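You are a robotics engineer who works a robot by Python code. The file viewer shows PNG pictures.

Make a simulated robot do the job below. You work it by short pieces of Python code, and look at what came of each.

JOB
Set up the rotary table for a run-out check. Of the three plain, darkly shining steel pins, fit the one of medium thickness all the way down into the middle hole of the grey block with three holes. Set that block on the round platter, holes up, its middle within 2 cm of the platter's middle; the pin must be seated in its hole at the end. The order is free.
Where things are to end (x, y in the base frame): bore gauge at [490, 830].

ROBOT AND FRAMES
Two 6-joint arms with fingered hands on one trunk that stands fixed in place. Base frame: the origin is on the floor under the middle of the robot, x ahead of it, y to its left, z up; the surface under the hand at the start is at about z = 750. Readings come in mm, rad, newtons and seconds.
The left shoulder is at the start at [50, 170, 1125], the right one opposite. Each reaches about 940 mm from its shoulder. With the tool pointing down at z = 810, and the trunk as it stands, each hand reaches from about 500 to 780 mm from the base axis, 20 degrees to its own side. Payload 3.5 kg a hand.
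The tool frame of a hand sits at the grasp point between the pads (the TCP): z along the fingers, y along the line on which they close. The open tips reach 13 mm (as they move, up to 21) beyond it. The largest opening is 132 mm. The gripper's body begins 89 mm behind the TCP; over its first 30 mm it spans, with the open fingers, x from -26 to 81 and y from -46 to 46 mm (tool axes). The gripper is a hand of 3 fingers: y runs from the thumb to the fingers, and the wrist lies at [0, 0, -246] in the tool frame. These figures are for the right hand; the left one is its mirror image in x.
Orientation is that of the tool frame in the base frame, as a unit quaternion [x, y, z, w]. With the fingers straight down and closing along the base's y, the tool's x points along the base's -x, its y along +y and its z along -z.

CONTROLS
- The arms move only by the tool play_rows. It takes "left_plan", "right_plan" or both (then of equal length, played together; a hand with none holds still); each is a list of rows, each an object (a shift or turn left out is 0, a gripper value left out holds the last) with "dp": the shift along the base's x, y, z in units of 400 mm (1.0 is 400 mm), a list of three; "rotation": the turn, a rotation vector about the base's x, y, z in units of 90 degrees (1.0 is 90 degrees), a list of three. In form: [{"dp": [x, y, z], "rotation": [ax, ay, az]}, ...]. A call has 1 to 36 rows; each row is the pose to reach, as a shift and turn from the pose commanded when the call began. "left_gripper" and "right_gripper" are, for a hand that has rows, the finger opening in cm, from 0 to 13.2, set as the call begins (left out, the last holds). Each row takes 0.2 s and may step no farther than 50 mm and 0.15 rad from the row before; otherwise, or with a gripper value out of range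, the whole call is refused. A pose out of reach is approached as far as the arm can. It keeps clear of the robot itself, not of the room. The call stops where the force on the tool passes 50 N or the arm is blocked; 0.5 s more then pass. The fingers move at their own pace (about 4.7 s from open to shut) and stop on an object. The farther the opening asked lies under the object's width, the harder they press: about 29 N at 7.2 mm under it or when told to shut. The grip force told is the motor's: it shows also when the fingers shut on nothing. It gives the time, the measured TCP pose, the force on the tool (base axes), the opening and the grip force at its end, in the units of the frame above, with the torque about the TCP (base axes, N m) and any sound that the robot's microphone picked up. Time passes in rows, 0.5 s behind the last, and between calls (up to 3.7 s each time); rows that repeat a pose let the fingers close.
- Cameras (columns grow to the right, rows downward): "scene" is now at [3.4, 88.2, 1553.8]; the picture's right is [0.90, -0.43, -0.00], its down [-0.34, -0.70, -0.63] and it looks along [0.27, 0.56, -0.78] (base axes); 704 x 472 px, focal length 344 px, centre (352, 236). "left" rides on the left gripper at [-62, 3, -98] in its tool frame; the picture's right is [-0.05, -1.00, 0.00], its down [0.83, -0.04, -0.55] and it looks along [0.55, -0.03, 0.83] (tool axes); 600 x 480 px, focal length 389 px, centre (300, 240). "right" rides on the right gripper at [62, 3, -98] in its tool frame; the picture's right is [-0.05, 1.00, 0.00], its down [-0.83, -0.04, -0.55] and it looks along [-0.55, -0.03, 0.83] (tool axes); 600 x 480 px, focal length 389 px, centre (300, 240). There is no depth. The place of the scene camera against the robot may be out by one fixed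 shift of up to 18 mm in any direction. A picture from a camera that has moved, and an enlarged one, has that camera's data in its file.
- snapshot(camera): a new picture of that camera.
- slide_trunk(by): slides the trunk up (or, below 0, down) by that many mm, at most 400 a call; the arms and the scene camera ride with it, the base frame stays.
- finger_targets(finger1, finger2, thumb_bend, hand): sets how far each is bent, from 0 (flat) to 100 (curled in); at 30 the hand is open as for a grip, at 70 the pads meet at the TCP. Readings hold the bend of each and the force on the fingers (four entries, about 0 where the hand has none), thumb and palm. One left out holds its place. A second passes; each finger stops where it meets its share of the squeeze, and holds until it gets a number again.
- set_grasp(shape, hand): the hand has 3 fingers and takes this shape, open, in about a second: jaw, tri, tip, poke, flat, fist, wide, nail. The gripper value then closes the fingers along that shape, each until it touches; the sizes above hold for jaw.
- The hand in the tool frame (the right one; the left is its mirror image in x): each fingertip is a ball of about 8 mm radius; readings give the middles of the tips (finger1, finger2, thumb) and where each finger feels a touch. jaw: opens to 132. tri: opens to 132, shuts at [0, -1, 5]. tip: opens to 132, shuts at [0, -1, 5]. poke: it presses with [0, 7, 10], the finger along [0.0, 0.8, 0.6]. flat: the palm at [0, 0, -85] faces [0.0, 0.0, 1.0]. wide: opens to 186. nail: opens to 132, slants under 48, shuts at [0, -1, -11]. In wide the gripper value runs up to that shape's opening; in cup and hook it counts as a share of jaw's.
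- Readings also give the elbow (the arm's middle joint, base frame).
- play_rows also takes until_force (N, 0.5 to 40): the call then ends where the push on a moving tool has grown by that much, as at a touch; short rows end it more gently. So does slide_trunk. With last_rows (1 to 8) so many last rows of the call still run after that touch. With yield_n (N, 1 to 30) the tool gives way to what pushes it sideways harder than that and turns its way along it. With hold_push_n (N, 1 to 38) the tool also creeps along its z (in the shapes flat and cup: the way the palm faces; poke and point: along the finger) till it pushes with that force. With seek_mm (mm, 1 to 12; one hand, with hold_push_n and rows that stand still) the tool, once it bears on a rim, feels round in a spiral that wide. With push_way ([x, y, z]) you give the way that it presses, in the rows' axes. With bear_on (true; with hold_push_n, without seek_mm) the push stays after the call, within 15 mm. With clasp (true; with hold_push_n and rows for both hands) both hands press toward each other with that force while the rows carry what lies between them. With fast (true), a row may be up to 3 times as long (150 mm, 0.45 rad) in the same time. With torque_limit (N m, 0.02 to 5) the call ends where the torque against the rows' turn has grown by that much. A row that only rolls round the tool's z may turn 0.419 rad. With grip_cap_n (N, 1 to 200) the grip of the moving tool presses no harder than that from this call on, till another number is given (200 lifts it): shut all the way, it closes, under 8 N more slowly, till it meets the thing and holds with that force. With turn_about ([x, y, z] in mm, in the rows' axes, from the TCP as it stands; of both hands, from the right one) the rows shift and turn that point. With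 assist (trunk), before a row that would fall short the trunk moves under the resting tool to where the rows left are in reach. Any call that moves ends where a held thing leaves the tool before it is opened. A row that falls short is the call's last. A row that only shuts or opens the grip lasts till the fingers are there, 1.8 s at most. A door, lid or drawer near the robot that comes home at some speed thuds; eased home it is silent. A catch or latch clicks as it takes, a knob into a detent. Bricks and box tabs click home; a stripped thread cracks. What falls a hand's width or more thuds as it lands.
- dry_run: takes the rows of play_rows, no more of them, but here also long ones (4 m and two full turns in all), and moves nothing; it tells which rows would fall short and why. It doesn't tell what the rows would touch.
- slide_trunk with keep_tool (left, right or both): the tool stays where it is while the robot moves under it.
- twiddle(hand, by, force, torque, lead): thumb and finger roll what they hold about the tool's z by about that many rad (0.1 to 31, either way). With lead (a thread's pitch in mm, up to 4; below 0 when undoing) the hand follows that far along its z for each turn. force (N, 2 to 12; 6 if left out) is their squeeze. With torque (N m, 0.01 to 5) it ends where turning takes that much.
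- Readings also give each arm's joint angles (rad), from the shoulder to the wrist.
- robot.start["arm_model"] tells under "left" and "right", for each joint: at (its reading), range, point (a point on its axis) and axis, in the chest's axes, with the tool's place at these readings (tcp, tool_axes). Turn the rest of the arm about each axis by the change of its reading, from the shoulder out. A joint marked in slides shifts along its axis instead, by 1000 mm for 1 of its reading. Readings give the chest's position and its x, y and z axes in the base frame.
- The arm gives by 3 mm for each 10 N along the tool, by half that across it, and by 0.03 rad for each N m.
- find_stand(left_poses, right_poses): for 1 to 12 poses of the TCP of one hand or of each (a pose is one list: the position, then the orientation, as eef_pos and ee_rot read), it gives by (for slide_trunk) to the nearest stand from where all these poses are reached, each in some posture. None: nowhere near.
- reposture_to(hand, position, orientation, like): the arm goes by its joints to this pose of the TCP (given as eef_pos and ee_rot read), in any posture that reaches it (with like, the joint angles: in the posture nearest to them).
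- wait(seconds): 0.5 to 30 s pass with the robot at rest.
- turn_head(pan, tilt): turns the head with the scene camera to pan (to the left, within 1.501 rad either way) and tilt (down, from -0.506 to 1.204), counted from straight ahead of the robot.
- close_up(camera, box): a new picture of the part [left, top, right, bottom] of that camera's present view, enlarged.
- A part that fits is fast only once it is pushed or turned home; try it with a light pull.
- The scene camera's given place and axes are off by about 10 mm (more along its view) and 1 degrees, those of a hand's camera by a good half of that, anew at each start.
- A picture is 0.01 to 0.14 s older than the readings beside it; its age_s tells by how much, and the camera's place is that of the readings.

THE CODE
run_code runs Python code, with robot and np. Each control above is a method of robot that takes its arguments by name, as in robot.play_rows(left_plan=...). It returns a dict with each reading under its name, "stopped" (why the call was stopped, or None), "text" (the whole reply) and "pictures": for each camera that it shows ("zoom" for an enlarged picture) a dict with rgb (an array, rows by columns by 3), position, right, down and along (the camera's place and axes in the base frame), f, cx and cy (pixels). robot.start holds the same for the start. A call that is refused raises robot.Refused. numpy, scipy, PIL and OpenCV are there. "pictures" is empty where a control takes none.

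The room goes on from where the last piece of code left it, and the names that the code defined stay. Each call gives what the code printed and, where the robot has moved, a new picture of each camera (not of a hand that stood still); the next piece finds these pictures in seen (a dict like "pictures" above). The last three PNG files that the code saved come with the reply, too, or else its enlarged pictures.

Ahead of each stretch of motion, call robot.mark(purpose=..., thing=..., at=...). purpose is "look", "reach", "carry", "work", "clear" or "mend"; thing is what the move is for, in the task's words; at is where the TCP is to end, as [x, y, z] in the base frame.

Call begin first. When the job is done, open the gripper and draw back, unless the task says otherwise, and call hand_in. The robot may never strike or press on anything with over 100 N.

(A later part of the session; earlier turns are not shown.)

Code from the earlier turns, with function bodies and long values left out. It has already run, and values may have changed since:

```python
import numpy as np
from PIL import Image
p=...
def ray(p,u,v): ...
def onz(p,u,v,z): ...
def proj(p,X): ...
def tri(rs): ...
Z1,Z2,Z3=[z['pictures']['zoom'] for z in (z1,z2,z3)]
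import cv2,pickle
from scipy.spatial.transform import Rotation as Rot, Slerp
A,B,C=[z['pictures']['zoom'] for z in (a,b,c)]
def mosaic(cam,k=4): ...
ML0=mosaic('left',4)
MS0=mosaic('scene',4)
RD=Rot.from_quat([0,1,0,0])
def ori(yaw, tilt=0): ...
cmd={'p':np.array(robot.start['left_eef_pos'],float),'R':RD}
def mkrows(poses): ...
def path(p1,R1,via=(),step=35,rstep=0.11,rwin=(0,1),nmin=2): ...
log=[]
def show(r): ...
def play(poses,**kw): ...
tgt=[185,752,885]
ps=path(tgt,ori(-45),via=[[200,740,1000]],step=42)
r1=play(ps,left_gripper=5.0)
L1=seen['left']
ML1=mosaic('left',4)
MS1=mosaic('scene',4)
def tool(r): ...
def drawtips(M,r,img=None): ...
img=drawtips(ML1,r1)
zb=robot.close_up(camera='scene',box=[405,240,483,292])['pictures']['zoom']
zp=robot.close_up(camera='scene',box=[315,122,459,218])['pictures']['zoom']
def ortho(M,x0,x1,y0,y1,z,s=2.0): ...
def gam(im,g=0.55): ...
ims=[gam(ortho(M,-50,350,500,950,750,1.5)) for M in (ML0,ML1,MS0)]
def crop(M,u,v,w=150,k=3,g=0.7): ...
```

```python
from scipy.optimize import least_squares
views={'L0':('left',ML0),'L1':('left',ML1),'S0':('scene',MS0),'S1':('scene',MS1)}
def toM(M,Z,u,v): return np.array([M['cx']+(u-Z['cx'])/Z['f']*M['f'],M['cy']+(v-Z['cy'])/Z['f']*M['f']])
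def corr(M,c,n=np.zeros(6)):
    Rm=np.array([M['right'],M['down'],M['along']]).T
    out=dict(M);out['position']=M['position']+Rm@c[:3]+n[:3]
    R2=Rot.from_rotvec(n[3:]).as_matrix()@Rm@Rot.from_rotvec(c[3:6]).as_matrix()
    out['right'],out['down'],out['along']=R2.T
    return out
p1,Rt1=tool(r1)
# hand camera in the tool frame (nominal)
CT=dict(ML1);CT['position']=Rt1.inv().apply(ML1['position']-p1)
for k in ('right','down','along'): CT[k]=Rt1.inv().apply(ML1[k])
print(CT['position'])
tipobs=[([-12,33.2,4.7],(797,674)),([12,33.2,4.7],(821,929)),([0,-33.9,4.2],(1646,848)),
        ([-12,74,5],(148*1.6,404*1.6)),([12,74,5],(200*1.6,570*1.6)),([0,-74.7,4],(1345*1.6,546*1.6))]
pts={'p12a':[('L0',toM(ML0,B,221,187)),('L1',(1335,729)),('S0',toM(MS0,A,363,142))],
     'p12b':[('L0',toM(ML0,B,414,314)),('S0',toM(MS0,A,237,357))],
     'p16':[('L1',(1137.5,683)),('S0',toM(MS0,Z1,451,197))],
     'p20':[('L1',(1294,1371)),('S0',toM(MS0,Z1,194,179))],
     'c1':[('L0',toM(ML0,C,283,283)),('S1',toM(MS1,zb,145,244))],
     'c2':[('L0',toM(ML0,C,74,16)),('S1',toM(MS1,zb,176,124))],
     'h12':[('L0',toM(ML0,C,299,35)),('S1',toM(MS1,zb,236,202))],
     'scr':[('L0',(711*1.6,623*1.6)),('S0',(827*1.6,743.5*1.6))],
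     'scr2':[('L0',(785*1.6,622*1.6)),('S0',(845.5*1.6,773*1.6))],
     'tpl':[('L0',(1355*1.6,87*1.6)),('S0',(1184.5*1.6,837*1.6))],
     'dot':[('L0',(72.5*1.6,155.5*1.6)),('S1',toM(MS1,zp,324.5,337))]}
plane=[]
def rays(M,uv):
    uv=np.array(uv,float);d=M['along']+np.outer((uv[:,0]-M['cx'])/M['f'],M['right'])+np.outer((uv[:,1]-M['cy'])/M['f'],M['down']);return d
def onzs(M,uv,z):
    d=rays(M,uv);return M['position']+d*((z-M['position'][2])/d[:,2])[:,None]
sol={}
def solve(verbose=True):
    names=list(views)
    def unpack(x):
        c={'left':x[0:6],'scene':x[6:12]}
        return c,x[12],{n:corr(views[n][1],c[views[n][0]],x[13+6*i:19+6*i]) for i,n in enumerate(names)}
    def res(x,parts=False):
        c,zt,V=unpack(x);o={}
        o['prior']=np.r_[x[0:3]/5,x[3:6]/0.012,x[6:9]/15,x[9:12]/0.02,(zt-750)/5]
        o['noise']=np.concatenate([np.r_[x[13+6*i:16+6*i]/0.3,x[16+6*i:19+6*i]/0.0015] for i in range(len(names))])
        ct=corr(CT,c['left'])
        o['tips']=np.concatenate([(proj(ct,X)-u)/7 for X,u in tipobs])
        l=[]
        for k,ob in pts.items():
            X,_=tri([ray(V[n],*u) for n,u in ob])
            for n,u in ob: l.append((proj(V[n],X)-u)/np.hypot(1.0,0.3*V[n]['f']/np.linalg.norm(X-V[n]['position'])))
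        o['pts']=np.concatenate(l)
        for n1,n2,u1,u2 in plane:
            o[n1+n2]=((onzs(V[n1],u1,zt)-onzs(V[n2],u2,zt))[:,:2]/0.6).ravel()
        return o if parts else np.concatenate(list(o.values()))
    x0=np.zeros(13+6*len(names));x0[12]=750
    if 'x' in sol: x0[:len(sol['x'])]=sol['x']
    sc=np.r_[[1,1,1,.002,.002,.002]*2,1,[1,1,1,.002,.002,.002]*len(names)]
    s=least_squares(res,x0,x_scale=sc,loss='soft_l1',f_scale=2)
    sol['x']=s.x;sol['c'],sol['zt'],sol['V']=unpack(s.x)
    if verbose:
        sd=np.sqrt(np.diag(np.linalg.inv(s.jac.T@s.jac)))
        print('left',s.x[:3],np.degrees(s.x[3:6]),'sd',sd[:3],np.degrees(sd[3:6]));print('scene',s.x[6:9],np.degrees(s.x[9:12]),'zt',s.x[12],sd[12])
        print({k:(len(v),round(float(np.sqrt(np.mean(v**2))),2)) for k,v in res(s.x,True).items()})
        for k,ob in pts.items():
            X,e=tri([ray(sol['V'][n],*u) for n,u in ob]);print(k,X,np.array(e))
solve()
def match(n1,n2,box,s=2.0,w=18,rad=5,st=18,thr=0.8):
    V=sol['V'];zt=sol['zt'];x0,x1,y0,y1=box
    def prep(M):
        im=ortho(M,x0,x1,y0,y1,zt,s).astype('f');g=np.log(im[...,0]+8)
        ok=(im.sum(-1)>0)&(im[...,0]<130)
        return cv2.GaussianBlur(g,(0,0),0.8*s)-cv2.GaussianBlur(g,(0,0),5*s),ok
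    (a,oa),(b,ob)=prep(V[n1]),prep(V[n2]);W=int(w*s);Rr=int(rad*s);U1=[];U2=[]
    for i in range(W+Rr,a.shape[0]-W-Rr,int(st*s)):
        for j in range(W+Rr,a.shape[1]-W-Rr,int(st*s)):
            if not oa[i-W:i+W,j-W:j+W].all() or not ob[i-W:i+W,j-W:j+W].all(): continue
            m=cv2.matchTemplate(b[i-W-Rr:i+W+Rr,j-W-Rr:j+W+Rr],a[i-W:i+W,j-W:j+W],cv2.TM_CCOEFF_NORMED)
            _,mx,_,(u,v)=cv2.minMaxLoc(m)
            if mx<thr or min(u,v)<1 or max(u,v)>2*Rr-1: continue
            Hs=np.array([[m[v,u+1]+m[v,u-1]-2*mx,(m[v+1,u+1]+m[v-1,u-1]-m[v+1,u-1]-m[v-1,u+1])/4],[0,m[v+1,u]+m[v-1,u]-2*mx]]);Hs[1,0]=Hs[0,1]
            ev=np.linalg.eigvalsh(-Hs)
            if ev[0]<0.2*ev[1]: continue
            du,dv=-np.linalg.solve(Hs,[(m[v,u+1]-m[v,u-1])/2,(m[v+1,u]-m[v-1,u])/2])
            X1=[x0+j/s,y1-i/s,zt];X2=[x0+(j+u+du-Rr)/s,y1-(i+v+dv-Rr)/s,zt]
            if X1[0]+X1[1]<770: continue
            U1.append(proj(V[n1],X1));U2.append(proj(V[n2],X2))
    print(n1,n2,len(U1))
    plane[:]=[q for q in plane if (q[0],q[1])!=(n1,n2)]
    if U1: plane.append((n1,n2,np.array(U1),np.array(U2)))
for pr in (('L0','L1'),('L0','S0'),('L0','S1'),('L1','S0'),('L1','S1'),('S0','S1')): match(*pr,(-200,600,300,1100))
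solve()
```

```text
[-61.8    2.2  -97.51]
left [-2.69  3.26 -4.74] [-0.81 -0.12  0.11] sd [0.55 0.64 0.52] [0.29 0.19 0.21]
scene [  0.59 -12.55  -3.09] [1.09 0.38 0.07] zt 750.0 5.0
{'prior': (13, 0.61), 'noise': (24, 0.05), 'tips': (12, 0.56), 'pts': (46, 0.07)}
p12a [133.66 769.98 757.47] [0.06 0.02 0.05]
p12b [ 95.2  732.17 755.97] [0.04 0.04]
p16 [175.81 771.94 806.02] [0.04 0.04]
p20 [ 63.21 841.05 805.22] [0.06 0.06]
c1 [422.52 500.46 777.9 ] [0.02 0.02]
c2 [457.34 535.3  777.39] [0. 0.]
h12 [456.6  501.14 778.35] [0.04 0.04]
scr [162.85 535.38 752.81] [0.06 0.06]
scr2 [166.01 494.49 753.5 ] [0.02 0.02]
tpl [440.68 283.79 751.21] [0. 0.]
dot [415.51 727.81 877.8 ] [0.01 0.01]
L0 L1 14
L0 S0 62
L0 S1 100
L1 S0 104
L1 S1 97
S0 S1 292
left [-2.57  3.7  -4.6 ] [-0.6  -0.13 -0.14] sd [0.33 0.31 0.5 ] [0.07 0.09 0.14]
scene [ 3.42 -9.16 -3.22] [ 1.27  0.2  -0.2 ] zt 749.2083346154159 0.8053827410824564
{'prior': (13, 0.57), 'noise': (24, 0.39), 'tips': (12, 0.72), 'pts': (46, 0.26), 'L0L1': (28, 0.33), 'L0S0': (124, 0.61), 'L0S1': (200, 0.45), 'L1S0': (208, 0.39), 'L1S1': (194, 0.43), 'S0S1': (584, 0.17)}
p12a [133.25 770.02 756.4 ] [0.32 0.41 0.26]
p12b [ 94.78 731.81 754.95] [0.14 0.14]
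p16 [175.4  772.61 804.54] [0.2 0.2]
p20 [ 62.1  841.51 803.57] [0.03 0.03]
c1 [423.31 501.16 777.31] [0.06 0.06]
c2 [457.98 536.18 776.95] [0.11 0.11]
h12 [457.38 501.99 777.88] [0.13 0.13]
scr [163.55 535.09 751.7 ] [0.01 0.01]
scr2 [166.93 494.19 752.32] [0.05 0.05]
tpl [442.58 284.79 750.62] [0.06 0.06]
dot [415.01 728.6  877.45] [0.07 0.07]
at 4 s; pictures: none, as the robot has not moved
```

```python
V=sol['V']
cs=[onz(V['S1'],*toM(MS1,zb,*u),777.5) for u in ((145,244),(176,124),(558,225),(538,352))]
hs=[onz(V['S1'],*toM(MS1,zb,*u),777.5) for u in ((236,202),(352,234),(476,268))]
print(np.array(cs),np.mean(cs,0),np.array(hs))
print([np.linalg.norm(cs[i]-cs[i-1]) for i in range(4)],np.degrees(np.arctan2(*(cs[3]-cs[0])[1::-1])))
print('hole dia',np.linalg.norm(onz(V['S1'],*toM(MS1,zb,322.5,234),777.5)-onz(V['S1'],*toM(MS1,zb,381.5,234),777.5)))
pc=onz(V['S1'],*toM(MS1,zp,349,205.5),877.5);print('platter',pc,np.linalg.norm(onz(V['S1'],*toM(MS1,zp,622,240),877.5)-pc))
print('hole12 bottom', [np.linalg.norm(onz(V['L0'],*toM(ML0,C,253,38),777.5)-onz(V['L0'],*toM(ML0,C,345,32),777.5))], V['L0']['position'])
for z in (750,753,756): print(z,onz(V['L0'],*toM(ML0,C,297,30),z))
for yaw in (56,30,10,-124,-100):
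  for t in (25,30,35):
    tt=t if yaw>-90 else -t
    R=ori(yaw,tt)
    q=robot.find_stand(left_poses=[[float(pc[0]),float(pc[1]),898]+list(map(float,R.as_quat()))])
    w=np.array([pc[0],pc[1],898])+R.apply([0,0,-246])
    print(yaw,tt,R.apply([0,0,1]),np.linalg.norm(w-[49,171,1124]).round(),q['text'][:100])
```

```text
[[423.17 501.11 777.5 ]
 [457.59 535.96 777.5 ]
 [542.57 451.91 777.5 ]
 [507.9  416.95 777.5 ]] [482.81 476.48 777.5 ] [[457.5  502.29 777.5 ]
 [482.96 476.66 777.5 ]
 [509.77 449.78 777.5 ]]
[np.float64(119.41794319780627), np.float64(48.980353755939966), np.float64(119.52396165517217), np.float64(49.2356532093417)] -44.80599434558252
hole dia 18.24270035940652
platter [490.   831.67 877.5 ] 174.61038620919098
hole12 bottom [np.float64(13.952672376014071)] [ 480.19  528.97 1190.67]
750 [456.61 500.46 750.  ]
753 [456.77 500.65 753.  ]
756 [456.94 500.84 756.  ]
56 25 [ 0.24  0.35 -0.91] 690.0 by: None
56 30 [ 0.28  0.41 -0.87] 671.0 by: None
56 35 [ 0.32  0.48 -0.82] 654.0 by: 0.0
30 25 [ 0.37  0.21 -0.91] 703.0 by: None
30 30 [ 0.43  0.25 -0.87] 686.0 by: None
30 35 [ 0.5   0.29 -0.82] 671.0 by: None
10 25 [ 0.42  0.07 -0.91] 726.0 by: None
10 30 [ 0.49  0.09 -0.87] 715.0 by: None
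10 35 [ 0.56  0.1  -0.82] 705.0 by: None
-124 -25 [ 0.24  0.35 -0.91] 690.0 by: None
-124 -30 [ 0.28  0.41 -0.87] 671.0 by: None
-124 -35 [ 0.32  0.48 -0.82] 654.0 by: 0.0
-100 -25 [ 0.07  0.42 -0.91] 700.0 by: None
-100 -30 [ 0.09  0.49 -0.87] 684.0 by: None
-100 -35 [ 0.1   0.56 -0.82] 668.0 by: None
at 4 s; pictures: scene
```

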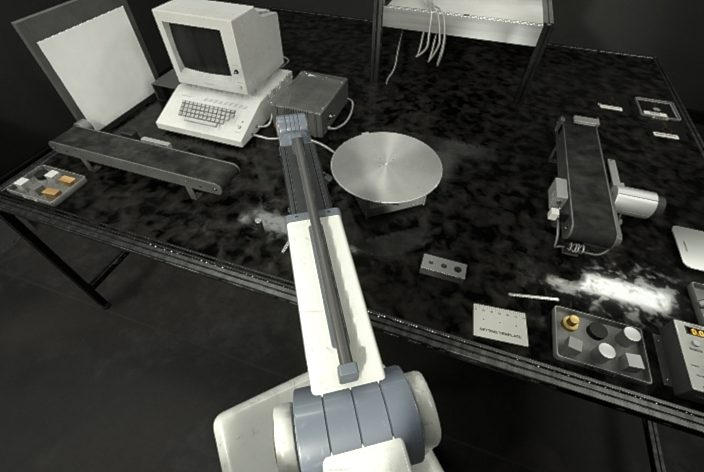

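```python
cmd['p']=np.array(r1['left_eef_pos'],float)
pin=np.array([175.4,772.6,804.8])
tgt=pin+ori(-45).apply([0,-2.0,0])+[0,0,-7.3]
print(tgt)
robot.mark(purpose='reach',thing='steel pin of medium thickness',at=list(map(float,tgt)))
r2=play(path(tgt,ori(-45),via=[[tgt[0],tgt[1],860],[tgt[0],tgt[1],835]],step=20))
ML2=mosaic('left',4)
M=corr(ML2,sol['c']['left'])
img=drawtips(M,r2);u=proj(M,pin);print(u);cv2.circle(img,tuple(map(int,u)),4,(255,0,0),-1)
Image.fromarray(img[400:1500,500:1900]).save('a.png')
```

```text
[173.99 771.19 797.5 ]
t 6.0 stopped None
  eef_pos [174.2, 771.7, 798.1]
  ee_rot [0.383, 0.924, 0.001, 0.002]
  contact_force [-0.1, 0.3, -0.1]
  ft_torque [0.02, 0.0, -0.01]
  width 50.1
  grip_force 0.2
  bend [55.0, 55.0, 55.0]
  finger forces [0.0, 0.0, 0.0, 0.0, 0.1, 0.1]
  fingertips [[-11.3, 33.2, 4.5], [11.7, 33.3, 4.6], [0.0, -34.1, 4.8]]
  joint angles [1.37, 1.445, 0.0, 0.199, 0.005, -1.443, -0.585]
  chest [-0.2, 1.9, 1123.4]
1556.9 1200.0 960.0 1556.9 1200.0 960.0
[1202.82  909.62]
at 6 s; pictures: scene, left, a.png
```

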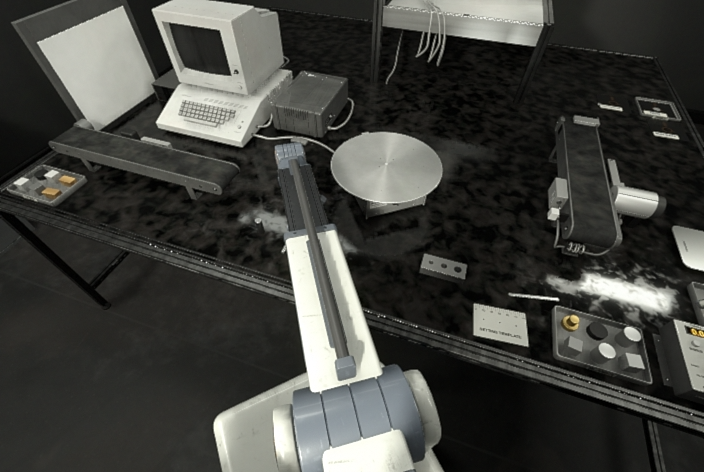

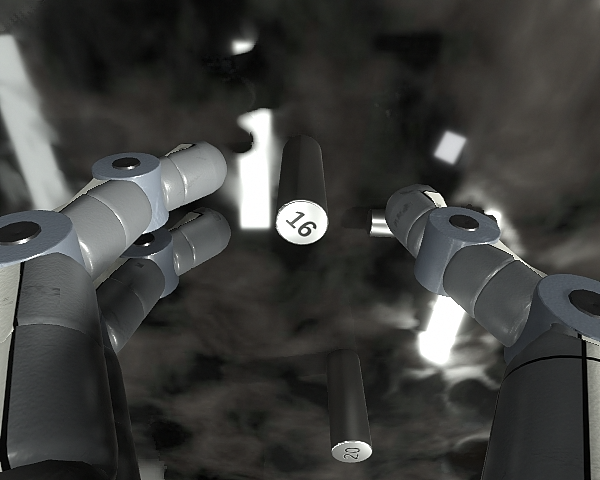

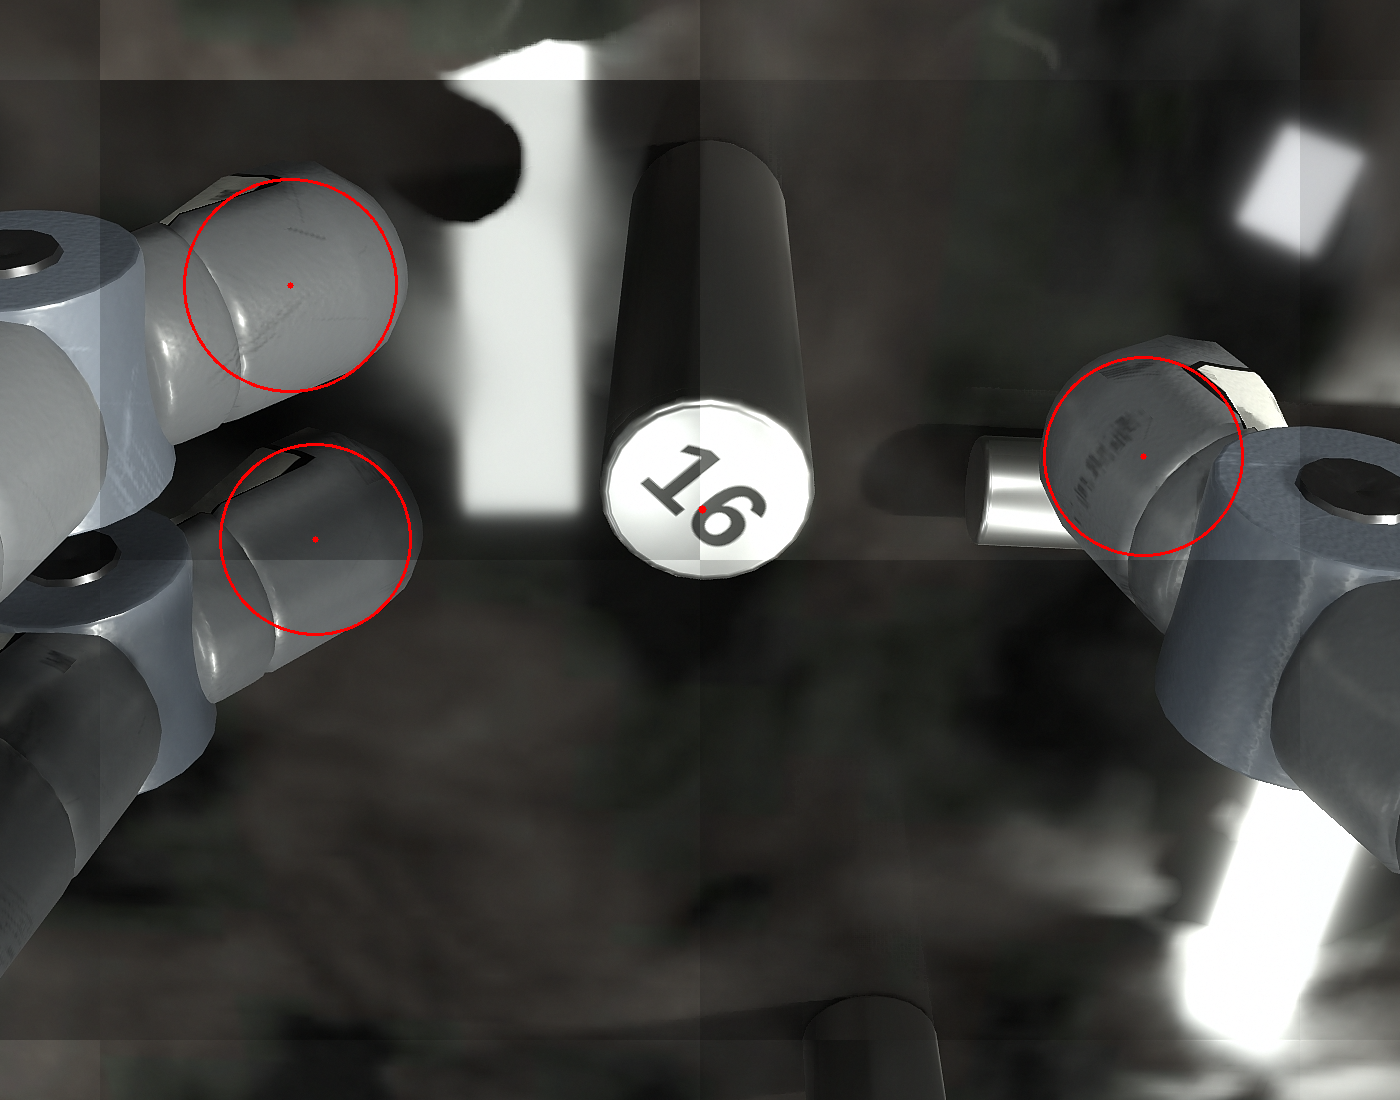

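```python
views['L2']=('left',ML2)
pts['p16'].append(('L2',(1208,891)))
Image.fromarray(np.hstack([crop(ML2,1208,890,150,2,1.5),crop(ML2,1404,1806,150,2,1)])).save('a.png')
pts['p20'].append(('L2',(1404,1806)))
solve(False)
for pr in (('L2','L1'),('L2','S0'),('L2','S1'),('L2','L0')): match(*pr,(-200,400,600,1100),w=14,st=12)
solve()
for r,M in ((robot.start,ML0),(r1,ML1),(r2,ML2)):
    p,R=tool(r);print(R.inv().apply(M['position']-p),R.inv().apply(M['along'])*100)
p,R=tool(r2);X,_=tri([ray(sol['V'][n],*u) for n,u in pts['p16']]);print('pin in tool',R.inv().apply(X-p))
ct=corr(CT,sol['c']['left']);print(onz(ct,1208,891,R.inv().apply(X-p)[2]))
for Xt,u in tipobs[:3]: print(onz(ct,*u,Xt[2]))
```

```text
Traceback (most recent call last):
  File "code10", line 4, in <module>
    Image.fromarray(np.hstack([crop(ML2,1208,890,150,2,1.5),crop(ML2,1404,1806,150,2,1)])).save('a.png')
                    ~~~~~~~~~^^^^^^^^^^^^^^^^^^^^^^^^^^^^^^^^^^^^^^^^^^^^^^^^^^^^^^^^^^^^
ValueError: all the input array dimensions except for the concatenation axis must match exactly, but along dimension 0, the array at index 0 has size 600 and the array at index 1 has size 528
at 6 s; pictures: none, as the robot has not moved
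```

```python
Image.fromarray(np.hstack([crop(ML2,1208,890,110,3,1.5),crop(ML2,1404,1806,110,3,1)])).save('a.png')
pts['p20'].append(('L2',(1404,1806)))
solve(False)
for pr in (('L2','L1'),('L2','S0'),('L2','S1'),('L2','L0')): match(*pr,(-200,400,600,1100),w=14,st=12)
solve()
for r,M in ((robot.start,ML0),(r1,ML1),(r2,ML2)):
    p,R=tool(r);print(R.inv().apply(M['position']-p),R.inv().apply(M['along'])*100)
p,R=tool(r2);X,_=tri([ray(sol['V'][n],*u) for n,u in pts['p16']]);print('pin in tool',R.inv().apply(X-p))
ct=corr(CT,sol['c']['left']);print(onz(ct,1208,891,R.inv().apply(X-p)[2]))
for Xt,u in tipobs[:3]: print(onz(ct,*u,Xt[2]))
```

```text
L2 L1 128
L2 S0 41
L2 S1 41
L2 L0 19
left [-2.56  3.74 -4.58] [-0.59 -0.13 -0.13] sd [0.3  0.29 0.5 ] [0.06 0.08 0.12]
scene [ 2.   -9.68 -3.17] [ 1.22  0.3  -0.2 ] zt 749.1510262449387 0.6595054124860342
{'prior': (13, 0.57), 'noise': (30, 0.57), 'tips': (12, 0.72), 'pts': (50, 0.29), 'L0L1': (28, 0.33), 'L0S0': (124, 0.62), 'L0S1': (200, 0.46), 'L1S0': (208, 0.4), 'L1S1': (194, 0.44), 'S0S1': (584, 0.17), 'L2L1': (256, 0.43), 'L2S0': (82, 0.45), 'L2S1': (82, 0.47), 'L2L0': (38, 0.49)}
p12a [133.45 769.46 756.3 ] [0.3  0.42 0.25]
p12b [ 94.96 731.31 754.85] [0.13 0.13]
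p16 [175.6  772.14 804.27] [0.18 0.26 0.08]
p20 [ 62.38 841.1  803.37] [0.15 0.14 0.28]
c1 [423.34 500.76 777.26] [0.04 0.04]
c2 [458.03 535.77 776.89] [0.08 0.08]
h12 [457.42 501.59 777.83] [0.11 0.11]
scr [163.58 534.72 751.64] [0.04 0.04]
scr2 [166.94 493.84 752.28] [0.11 0.11]
tpl [442.59 284.35 750.62] [0.04 0.04]
dot [415.06 728.18 877.32] [0.05 0.05]
[-62.6   1.4 -97.5] [55.44 -2.92 83.17]
[-61.8    2.2  -97.51] [55.53 -2.82 83.11]
[-62.51   2.34 -97.91] [55.39 -3.09 83.2 ]
pin in tool [-0.69  1.32 -6.16]
[-0.84  1.34 -6.16]
[-11.44  32.75   4.7 ]
[11.41 32.87  4.7 ]
[ -0.39 -33.64   4.2 ]
at 6 s; pictures: a.png
```

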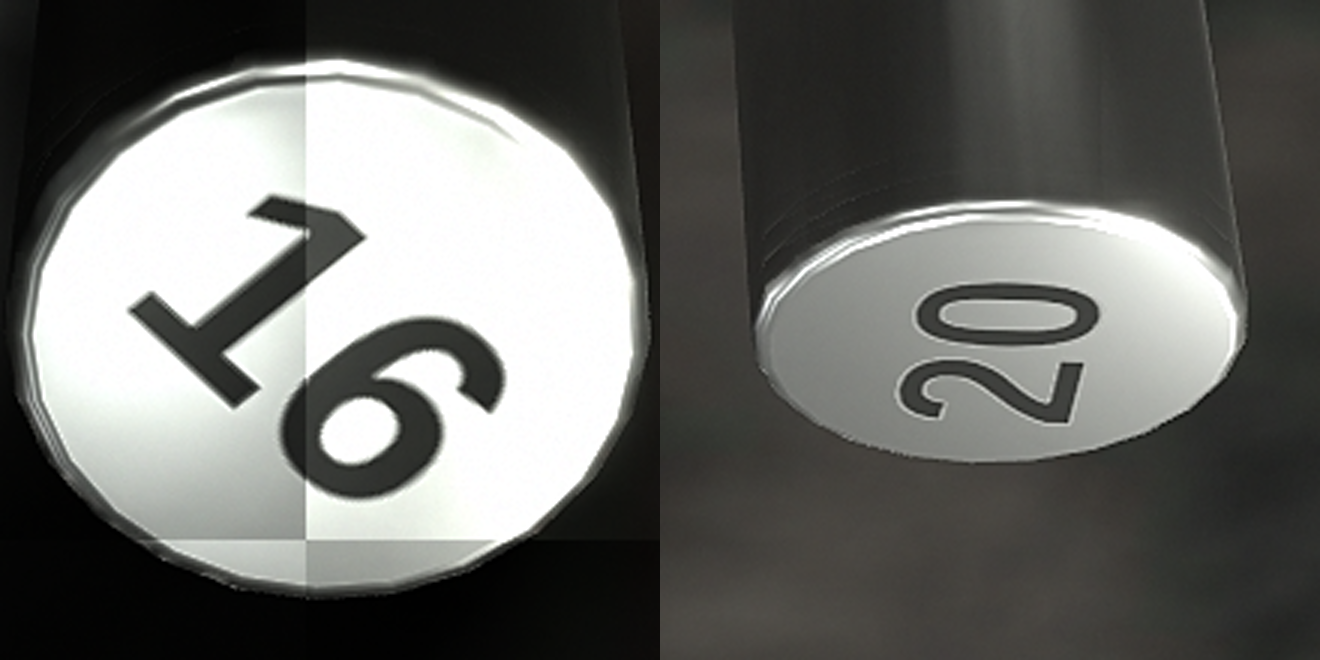

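```python
tgt=cmd['p']+ori(-45).apply([-0.7,-0.6,0.8])
robot.mark(purpose='reach',thing='steel pin of medium thickness',at=list(map(float,tgt)))
r3=play([(tgt,ori(-45))]*8,left_gripper=0.0,grip_cap_n=20)
ML3=mosaic('left',4)
M=corr(ML3,sol['c']['left'])
img=drawtips(M,r3,gam(ML3['rgb'],0.7))
Image.fromarray(img[400:1300,700:1700]).save('a.png')
print(r3['text'])
```

```text
t 8.1 stopped None
  eef_pos [173.7, 770.8, 797.8]
  ee_rot [0.383, 0.924, 0.001, 0.002]
  contact_force [0.4, 0.7, -1.3]
  ft_torque [-0.01, -0.01, -0.02]
  width 5.8
  grip_force 20.6
  bend [68.0, 68.0, 68.0]
  finger forces [4.3, 4.2, 0.1, 0.1, 8.0, 0.0]
  fingertips [[-12.3, 10.7, 4.7], [12.5, 10.8, 4.8], [0.4, -11.4, 3.9]]
  joint angles [1.37, 1.442, 0.0, 0.197, 0.005, -1.44, -0.585]
  chest [-0.2, 1.9, 1123.4]
1556.9 1200.0 960.0 1556.9 1200.0 960.0
time_s: 8.1
left_eef_pos: [173.7, 770.8, 797.8]
left_ee_rot: [0.383, 0.924, 0.001, 0.002]
left_contact_force: [0.4, 0.7, -1.3]
left_mean force: [-0.07, -0.09, 0.31]
left_ft_torque: [-0.01, -0.01, -0.02]
left_width: 5.8
left_grip_force: 20.6
left_shape: jaw
left_bend: [68.0, 68.0, 68.0]
left_finger forces: [4.3, 4.2, 0.1, 0.1, 8.0, 0.0]
left_fingertips: [[-12.3, 10.7, 4.7], [12.5, 10.8, 4.8], [0.4, -11.4, 3.9]]
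left_touch: [[-7.5, 6.4, 5.1], [6.9, 7.1, 4.6], [-0.3, -4.4, 3.8]]
left_joint angles: [1.37, 1.442, 0.0, 0.197, 0.005, -1.44, -0.585]
left_elbow: [149.8, 671.5, 1057.6]
right_eef_pos: [669.6, 17.1, 1059.3]
right_ee_rot: [0.0, 1.0, 0.0, 0.0]
right_contact_force: [0.1, -0.1, 0.1]
right_mean force: [0.32, -0.12, -0.05]
right_ft_torque: [0.0, -0.01, 0.01]
right_width: 132.3
right_grip_force: 0.0
right_shape: jaw
right_bend: [30.0, 30.0, 30.0]
right_finger forces: [0.0, 0.1, 0.0, 0.0, 0.0, 0.1]
right_fingertips: [[11.6, 74.0, 4.9], [-12.4, 74.0, 5.3], [0.7, -74.4, 3.6]]
right_joint angles: [-0.291, 1.845, 0.0, 0.251, 0.0, -1.847, -1.281]
right_elbow: [580.3, -11.8, 1282.0]
left joints allow a turn about the tool's z of: [2.269, -3.491]
trunk travel left (down, up): [-610.0, 100.0]
chest position: [-0.2, 1.9, 1123.4]
chest axes: [[1.0, 0.0, -0.0006], [0.0, 1.0, -0.0011], [0.0006, 0.0011, 1.0]]
head pan, tilt: [1.121, 0.892]
at 8 s; pictures: scene, left, a.png
```

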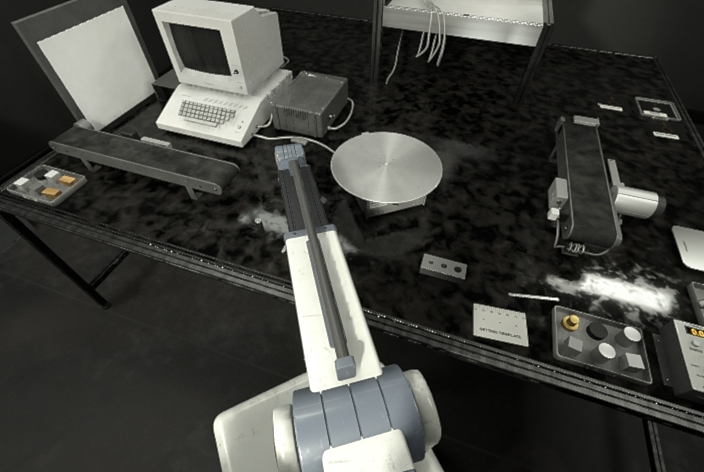

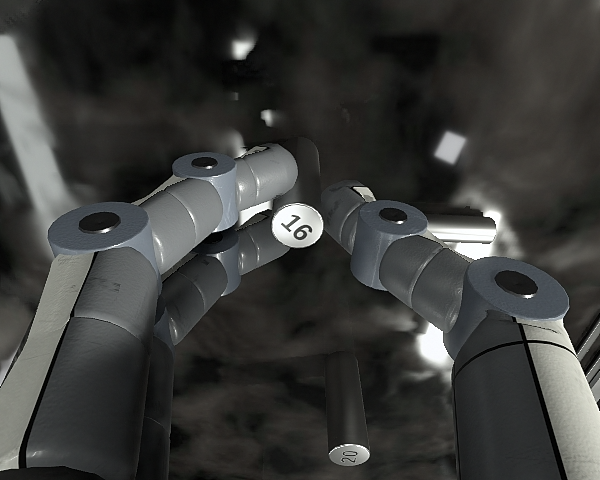

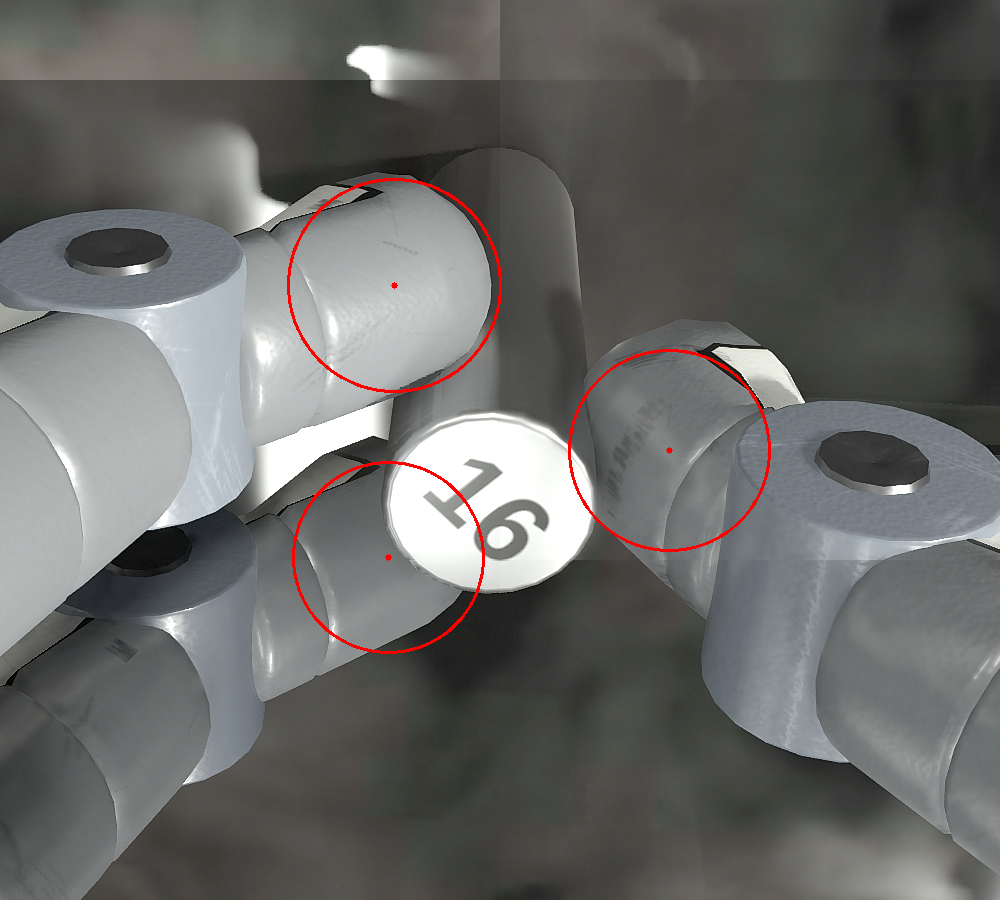

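```python
hole=np.array([483.0,476.3,777.3])
tgt=hole+ori(-45).apply([0,-2.5,0])+[0,0,48.5+20]
p0=cmd['p']
ps=path(tgt,ori(-45),via=[p0+[0,0,70],p0+[0,-15,90],[290,590,880],tgt+[-25,10,45],tgt+[0,0,25]],step=40)
print(len(ps),min(np.linalg.norm(q[0][:2]-pc[:2]) for q in ps)-175)
print(np.array([q[0] for q in ps]))
d=robot.dry_run(left_plan=mkrows(ps));print(d['text'])
assert 'every row is in reach' in d['text']
robot.mark(purpose='carry',thing='steel pin of medium thickness',at=list(map(float,tgt)))
r4=play(ps)
ML4=mosaic('left',4)
Image.fromarray(gam(ML4['rgb'],0.8)[0:1100,650:1750]).save('a.png')
```

```text
29 108.62391747394162
[[174.06 770.26 798.15]
 [174.06 770.22 802.28]
 [174.12 770.   808.6 ]
 [174.36 769.32 816.52]
 [175.09 767.73 825.42]
 [176.8  764.57 834.67]
 [180.14 759.08 843.74]
 [185.86 750.53 852.17]
 [194.72 738.29 859.64]
 [207.3  722.07 865.98]
 [223.95 701.93 871.11]
 [244.64 678.38 875.04]
 [268.89 652.3  877.85]
 [295.87 624.89 879.62]
 [324.39 597.48 880.46]
 [353.08 571.38 880.43]
 [380.55 547.72 879.56]
 [405.55 527.34 877.92]
 [427.12 510.69 875.54]
 [444.71 497.85 872.5 ]
 [458.17 488.56 868.93]
 [467.8  482.29 865.01]
 [474.13 478.41 860.94]
 [477.92 476.24 856.96]
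 [479.93 475.16 853.31]
 [480.84 474.71 850.2 ]
 [481.16 474.56 847.83]
 [481.23 474.53 846.32]
 [481.23 474.53 845.8 ]]
every row is in reach
left fingertips at the last pose, as now bent (base frame): [[497.0, 474.0, 842.0], [480.0, 491.0, 842.0], [473.0, 467.0, 843.0]]
t 14.2 stopped None
  eef_pos [481.4, 475.2, 845.8]
  ee_rot [0.383, 0.924, 0.001, 0.0]
  contact_force [-0.8, -0.2, -0.4]
  ft_torque [0.01, 0.01, 0.01]
  width 6.3
  grip_force 20.3
  bend [69.0, 69.0, 68.0]
  finger forces [9.6, 9.1, 0.1, 0.1, 17.1, 0.0]
  fingertips [[-11.4, 9.3, 5.1], [12.3, 11.1, 5.3], [-0.3, -9.4, 2.5]]
  joint angles [0.614, 1.513, 0.0, 0.106, 0.0, -1.511, 0.171]
  chest [0.2, 1.4, 1123.4]
1556.9 1200.0 960.0 1556.9 1200.0 960.0
at 14 s; pictures: scene, left, a.png
```

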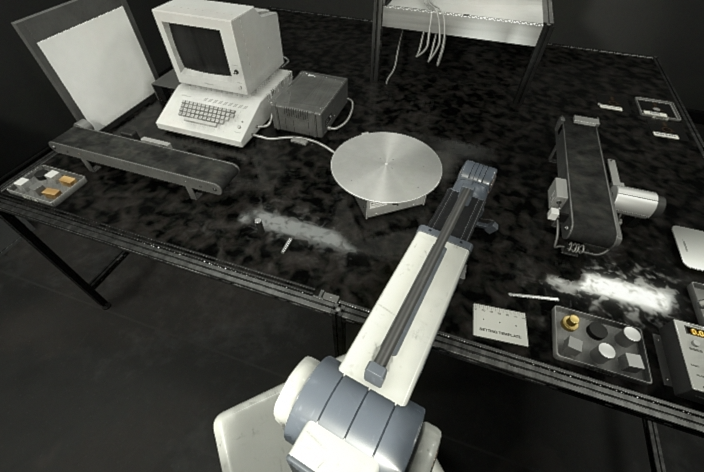

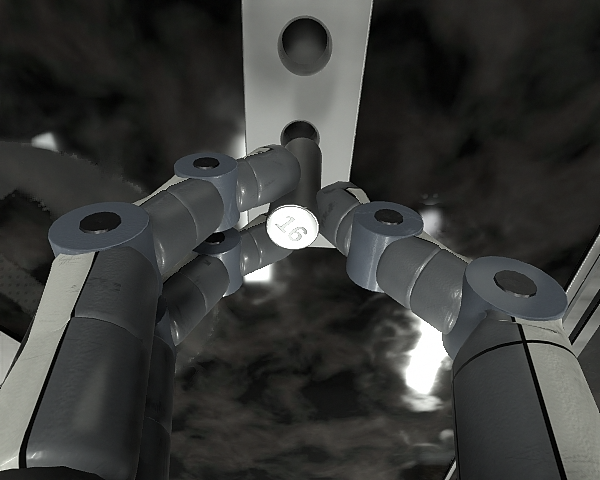

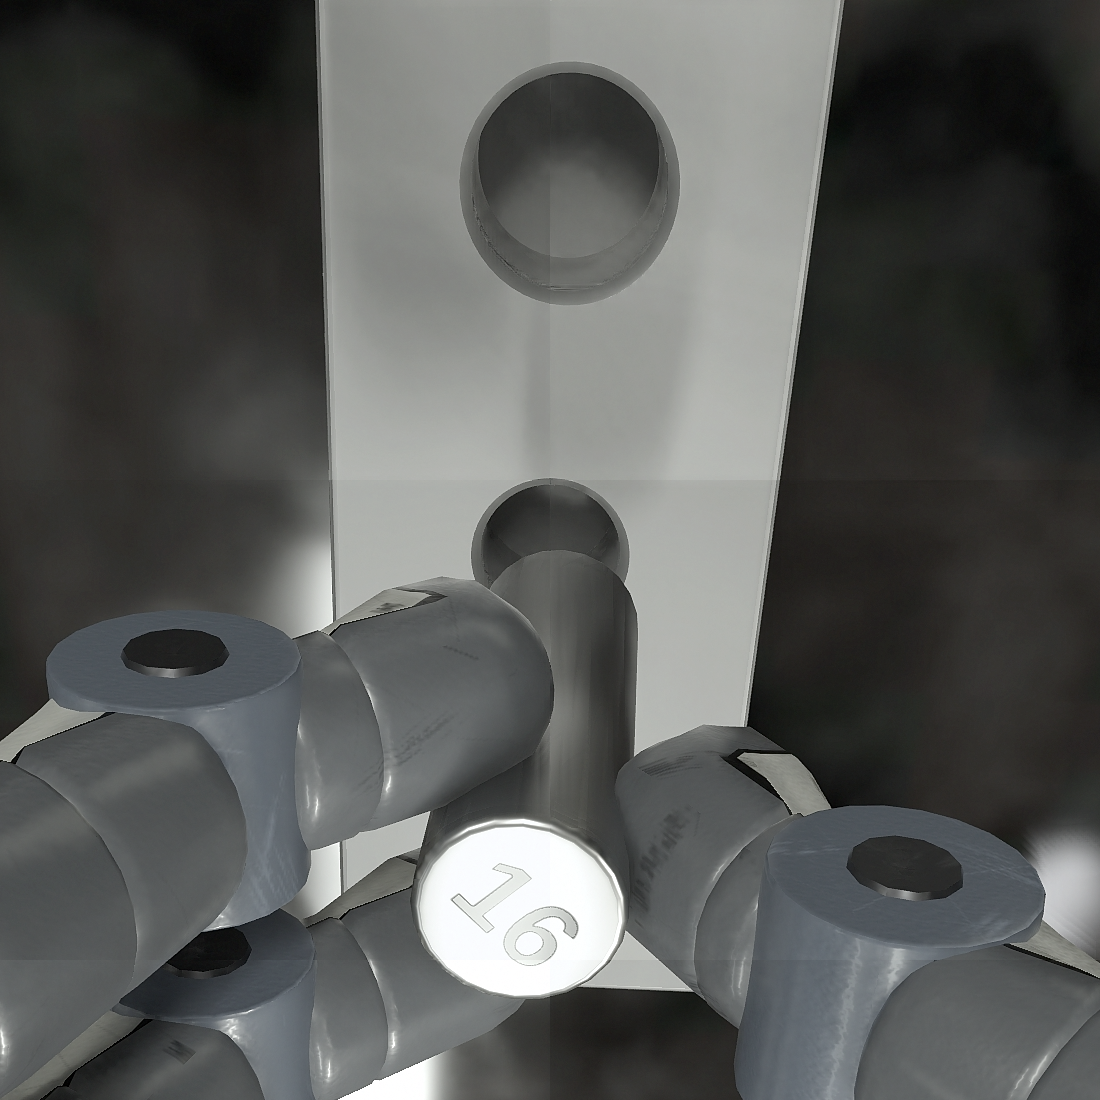

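```python
z4=robot.close_up(camera='left',box=[250,105,350,185])['pictures']['zoom']
z5=robot.close_up(camera='left',box=[245,180,345,260])['pictures']['zoom']
views['L4']=('left',ML4)
pts['h20']=[('L4',(650+570,186)),('S1',toM(MS1,zb,476.5,268))]
solve(False)
for pr in (('L4','S0'),('L4','S1'),('L4','L0')): match(*pr,(150,750,250,800),w=16,st=16)
solve()
M=sol['V']['L4']
def circ(c,r,n=(0,0,1),k=120):
    n=np.array(n,float);n/=np.linalg.norm(n);e=np.cross(n,[1,0,0]);e/=np.linalg.norm(e);f=np.cross(n,e)
    return [np.array(c)+r*(np.cos(t)*e+np.sin(t)*f) for t in np.linspace(0,2*np.pi,k,endpoint=False)]
def fitc(P):
    P=np.array(P)[:,:2];s=np.linalg.lstsq(np.c_[2*P,np.ones(len(P))],(P**2).sum(1),rcond=None)[0];return s[:2],np.sqrt(s[2]+s[0]**2+s[1]**2)
print('h20',fitc([onz(M,650+u,v,777.3) for u,v in ((460,185),(680,180),(570,61),(570,305))]))
print('h16',fitc([onz(M,650+u,v,777.3) for u,v in ((471,555),(630,555),(550,478))]))
for z in (750,753,756): print('h20 bottom',z,fitc([onz(M,650+u,v,z) for u,v in ((479,160),(659,160),(570,72),(570,258))]))
Image.fromarray(cv2.resize(gam(z4['rgb'],0.8),None,fx=2,fy=2,interpolation=cv2.INTER_CUBIC)).save('a.png')
Image.fromarray(cv2.resize(z5['rgb'],None,fx=2,fy=2,interpolation=cv2.INTER_CUBIC)).save('b.png')
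```

```text
L4 S0 33
L4 S1 40
L4 L0 113
left [-2.76  3.63 -4.65] [-0.61 -0.09 -0.13] sd [0.27 0.28 0.5 ] [0.05 0.06 0.07]
scene [  2.69 -11.05  -1.6 ] [ 1.19  0.27 -0.22] zt 750.1300782630674 0.5880316815945367
{'prior': (13, 0.57), 'noise': (36, 0.7), 'tips': (12, 0.7), 'pts': (54, 0.28), 'L0L1': (28, 0.33), 'L0S0': (124, 0.62), 'L0S1': (200, 0.46), 'L1S0': (208, 0.4), 'L1S1': (194, 0.44), 'S0S1': (584, 0.17), 'L2L1': (256, 0.44), 'L2S0': (82, 0.45), 'L2S1': (82, 0.48), 'L2L0': (38, 0.49), 'L4S0': (66, 0.45), 'L4S1': (80, 0.49), 'L4L0': (226, 0.5)}
p12a [133.89 769.28 757.26] [0.29 0.4  0.23]
p12b [ 95.52 731.2  755.82] [0.13 0.13]
p16 [175.96 771.94 805.17] [0.17 0.26 0.1 ]
p20 [ 62.96 840.71 804.19] [0.17 0.1  0.26]
c1 [423.37 501.33 778.19] [0.05 0.05]
c2 [457.96 536.28 777.8 ] [0.08 0.08]
h12 [457.38 502.18 778.74] [0.11 0.11]
scr [164.15 535.07 752.62] [0.06 0.06]
scr2 [167.53 494.28 753.26] [0.13 0.13]
tpl [442.74 285.42 751.59] [0.06 0.06]
dot [414.96 728.26 878.  ] [0.06 0.06]
h20 [509.96 449.94 778.31] [0.11 0.11]
h20 (array([509.77, 450.05]), np.float64(11.033520283145219))
h16 (array([482.67, 476.97]), np.float64(9.066778038413837))
h20 bottom 750 (array([508.47, 451.15]), np.float64(10.01643499749266))
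h20 bottom 753 (array([508.77, 450.9 ]), np.float64(9.86606121031922))
h20 bottom 756 (array([509.07, 450.66]), np.float64(9.715687423191435))
at 14 s; pictures: a.png, b.png
```

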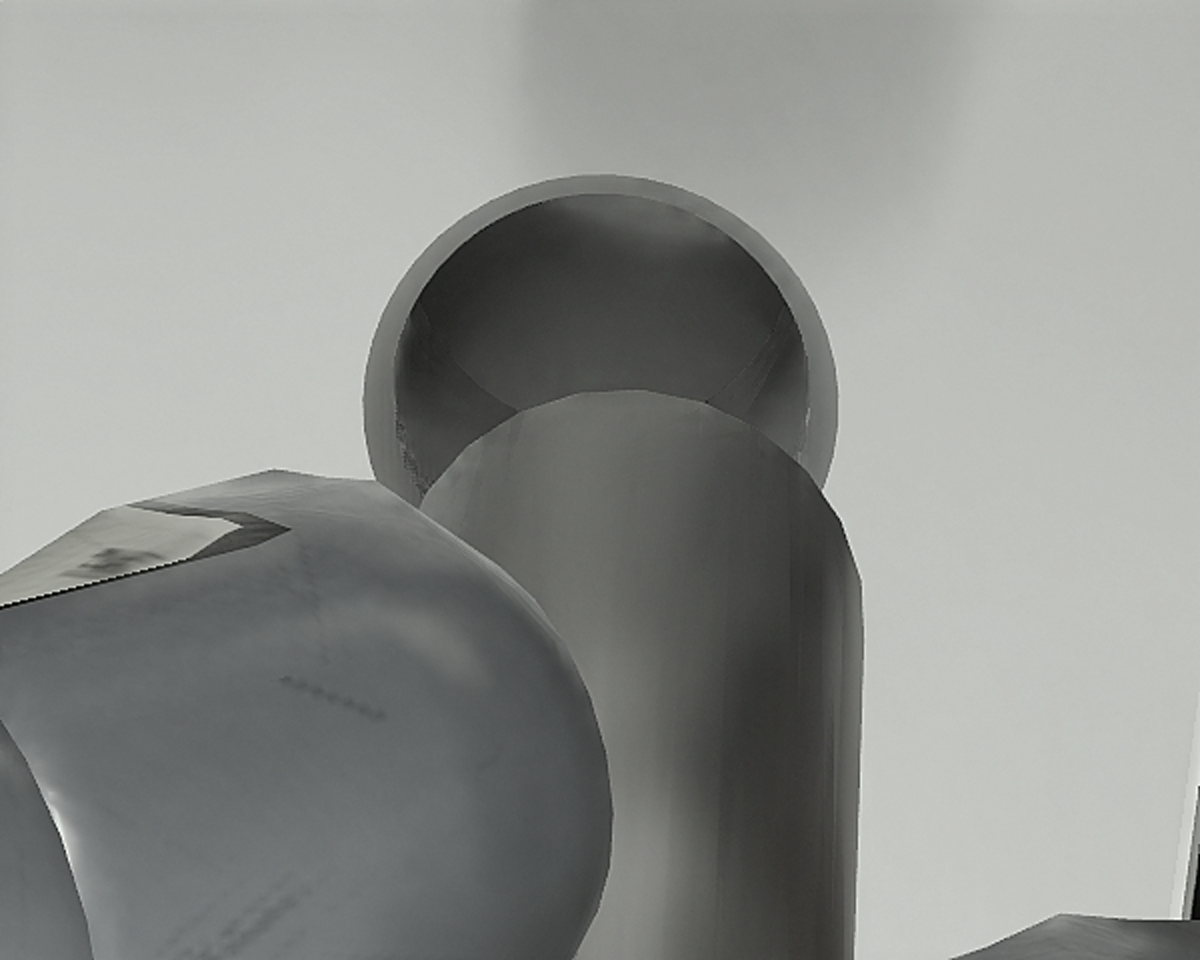

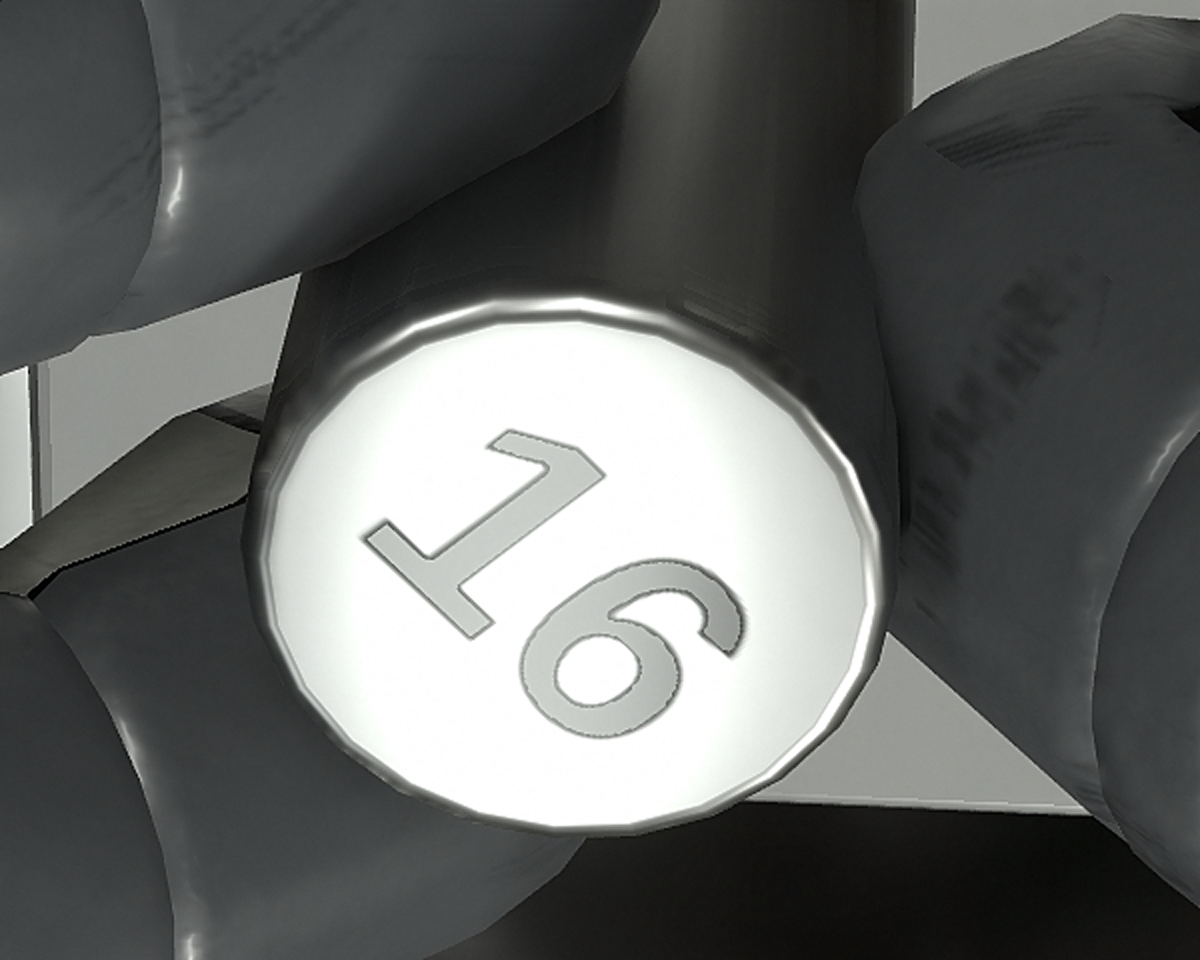

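```python
M=sol['V']['L4'];M2=sol['V']['L2']
top2=[(1208-110+u/3,890-110+v/3) for u,v in ((330,83),(632,300),(310,584),(36,320),(555,150),(120,160),(95,480),(545,485))]
print('flat radius',fitc([onz(M2,*u,805.15) for u in top2]))
print('outer',np.linalg.norm(onz(M2,1208-110+8/3,890,804.5)-onz(M2,1208-110+650/3,890,804.5))/2)
rt=fitc([onz(M2,*u,805.15) for u in top2])[1]
top=[toM(ML4,z5,u/2,v/2) for u,v in ((575,321),(865,595),(570,825),(269,560),(795,420),(355,385),(340,735),(800,745))]
bot=[toM(ML4,z4,u/2,v/2) for u,v in ((430,487),(470,440),(520,410),(580,392),(645,390),(705,402),(760,430),(810,472),(842,522),(861,580))]
side=[toM(ML4,z4,u/2,v/2) for u,v in ((862,650),(855,950))]+[toM(ML4,z5,u/2,v/2) for u,v in ((301,275),(273,380),(245,520),(913,90),(902,520))]
def fitpin(M,top,bot,side,T0,z0):
    def res(x):
        T=x[:3];ax=np.array([x[3],x[4],-1]);ax/=np.linalg.norm(ax);Bm=T+54.5*ax;o=[]
        for P,c,r in ((top,T,rt),(bot,Bm,x[5])):
            for u in P:
                oo,d=ray(M,*u);X=oo+d*((c-oo)@ax)/(d@ax);o.append(np.linalg.norm(X-c)-r)
        for u in side:
            oo,d=ray(M,*u);n=np.cross(d,ax);o.append(abs((oo-T)@n)/np.linalg.norm(n)-x[5])
        return np.r_[np.array(o)/0.04,(T[2]-z0)/0.5]
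    s=least_squares(res,np.r_[T0,0,0,8]);ax=np.array([s.x[3],s.x[4],-1]);ax/=np.linalg.norm(ax)
    print('r',s.x[5],'res',s.fun)
    return s.x[:3],ax
p,R=tool(r4)
T,ax=fitpin(M,top,bot,side,p+[2,2,7],p[2]+7.3)
Bm=T+55*ax
print('top',T,'bottom',Bm,'axis',ax*100,'tool',R.inv().apply(T-p),R.inv().apply(Bm-p))
h16=fitc([onz(M,*toM(ML4,z4,u/2,v/2),778.2) for u,v in ((363,400),(600,174),(838,400),(378,478),(822,488))]);print(h16)
for z in (777.2,776.7,776.2,775.7): print(z,fitc([onz(M,*toM(ML4,z4,u/2,v/2),z) for u,v in ((395,390),(600,193),(809,390),(415,303),(788,305))]))
for z in (750,753,756,759): print(z,fitc([onz(M,*toM(ML4,z4,u/2,v/2),z) for u,v in ((415,303),(518,409),(707,402),(788,305))]))
```

```text
flat radius (array([175.9 , 771.91]), np.float64(7.237109711187948))
outer 7.921764248561468
r 8.003046269636698 res [ 0.48 -0.72 -1.67 -0.13 -0.23  1.37  3.05  1.14 -0.87  1.28  0.37 -0.24
 -0.82  0.   -0.52  0.82  0.19  0.36 -0.77  0.66  0.27  1.19 -3.06  0.06
  1.08  3.36]
top [484.97 477.52 854.78] bottom [482.87 475.47 799.86] axis [ -3.83  -3.72 -99.86] tool [-0.88  4.18 -8.97] [-0.88  1.15 45.94]
(array([482.98, 476.71]), np.float64(8.957454650085543))
777.2 (array([483.03, 476.65]), np.float64(7.879700220635539))
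776.7 (array([482.89, 476.77]), np.float64(7.9025226341891095))
776.2 (array([482.76, 476.89]), np.float64(7.925345047704851))
775.7 (array([482.63, 477.01]), np.float64(7.948167461236184))
750 (array([481.26, 478.33]), np.float64(8.664384221788442))
753 (array([481.97, 477.68]), np.float64(8.53430837452144))
756 (array([482.68, 477.03]), np.float64(8.404232527276708))
759 (array([483.39, 476.37]), np.float64(8.274156680034192))
at 14 s; pictures: none, as the robot has not moved
```

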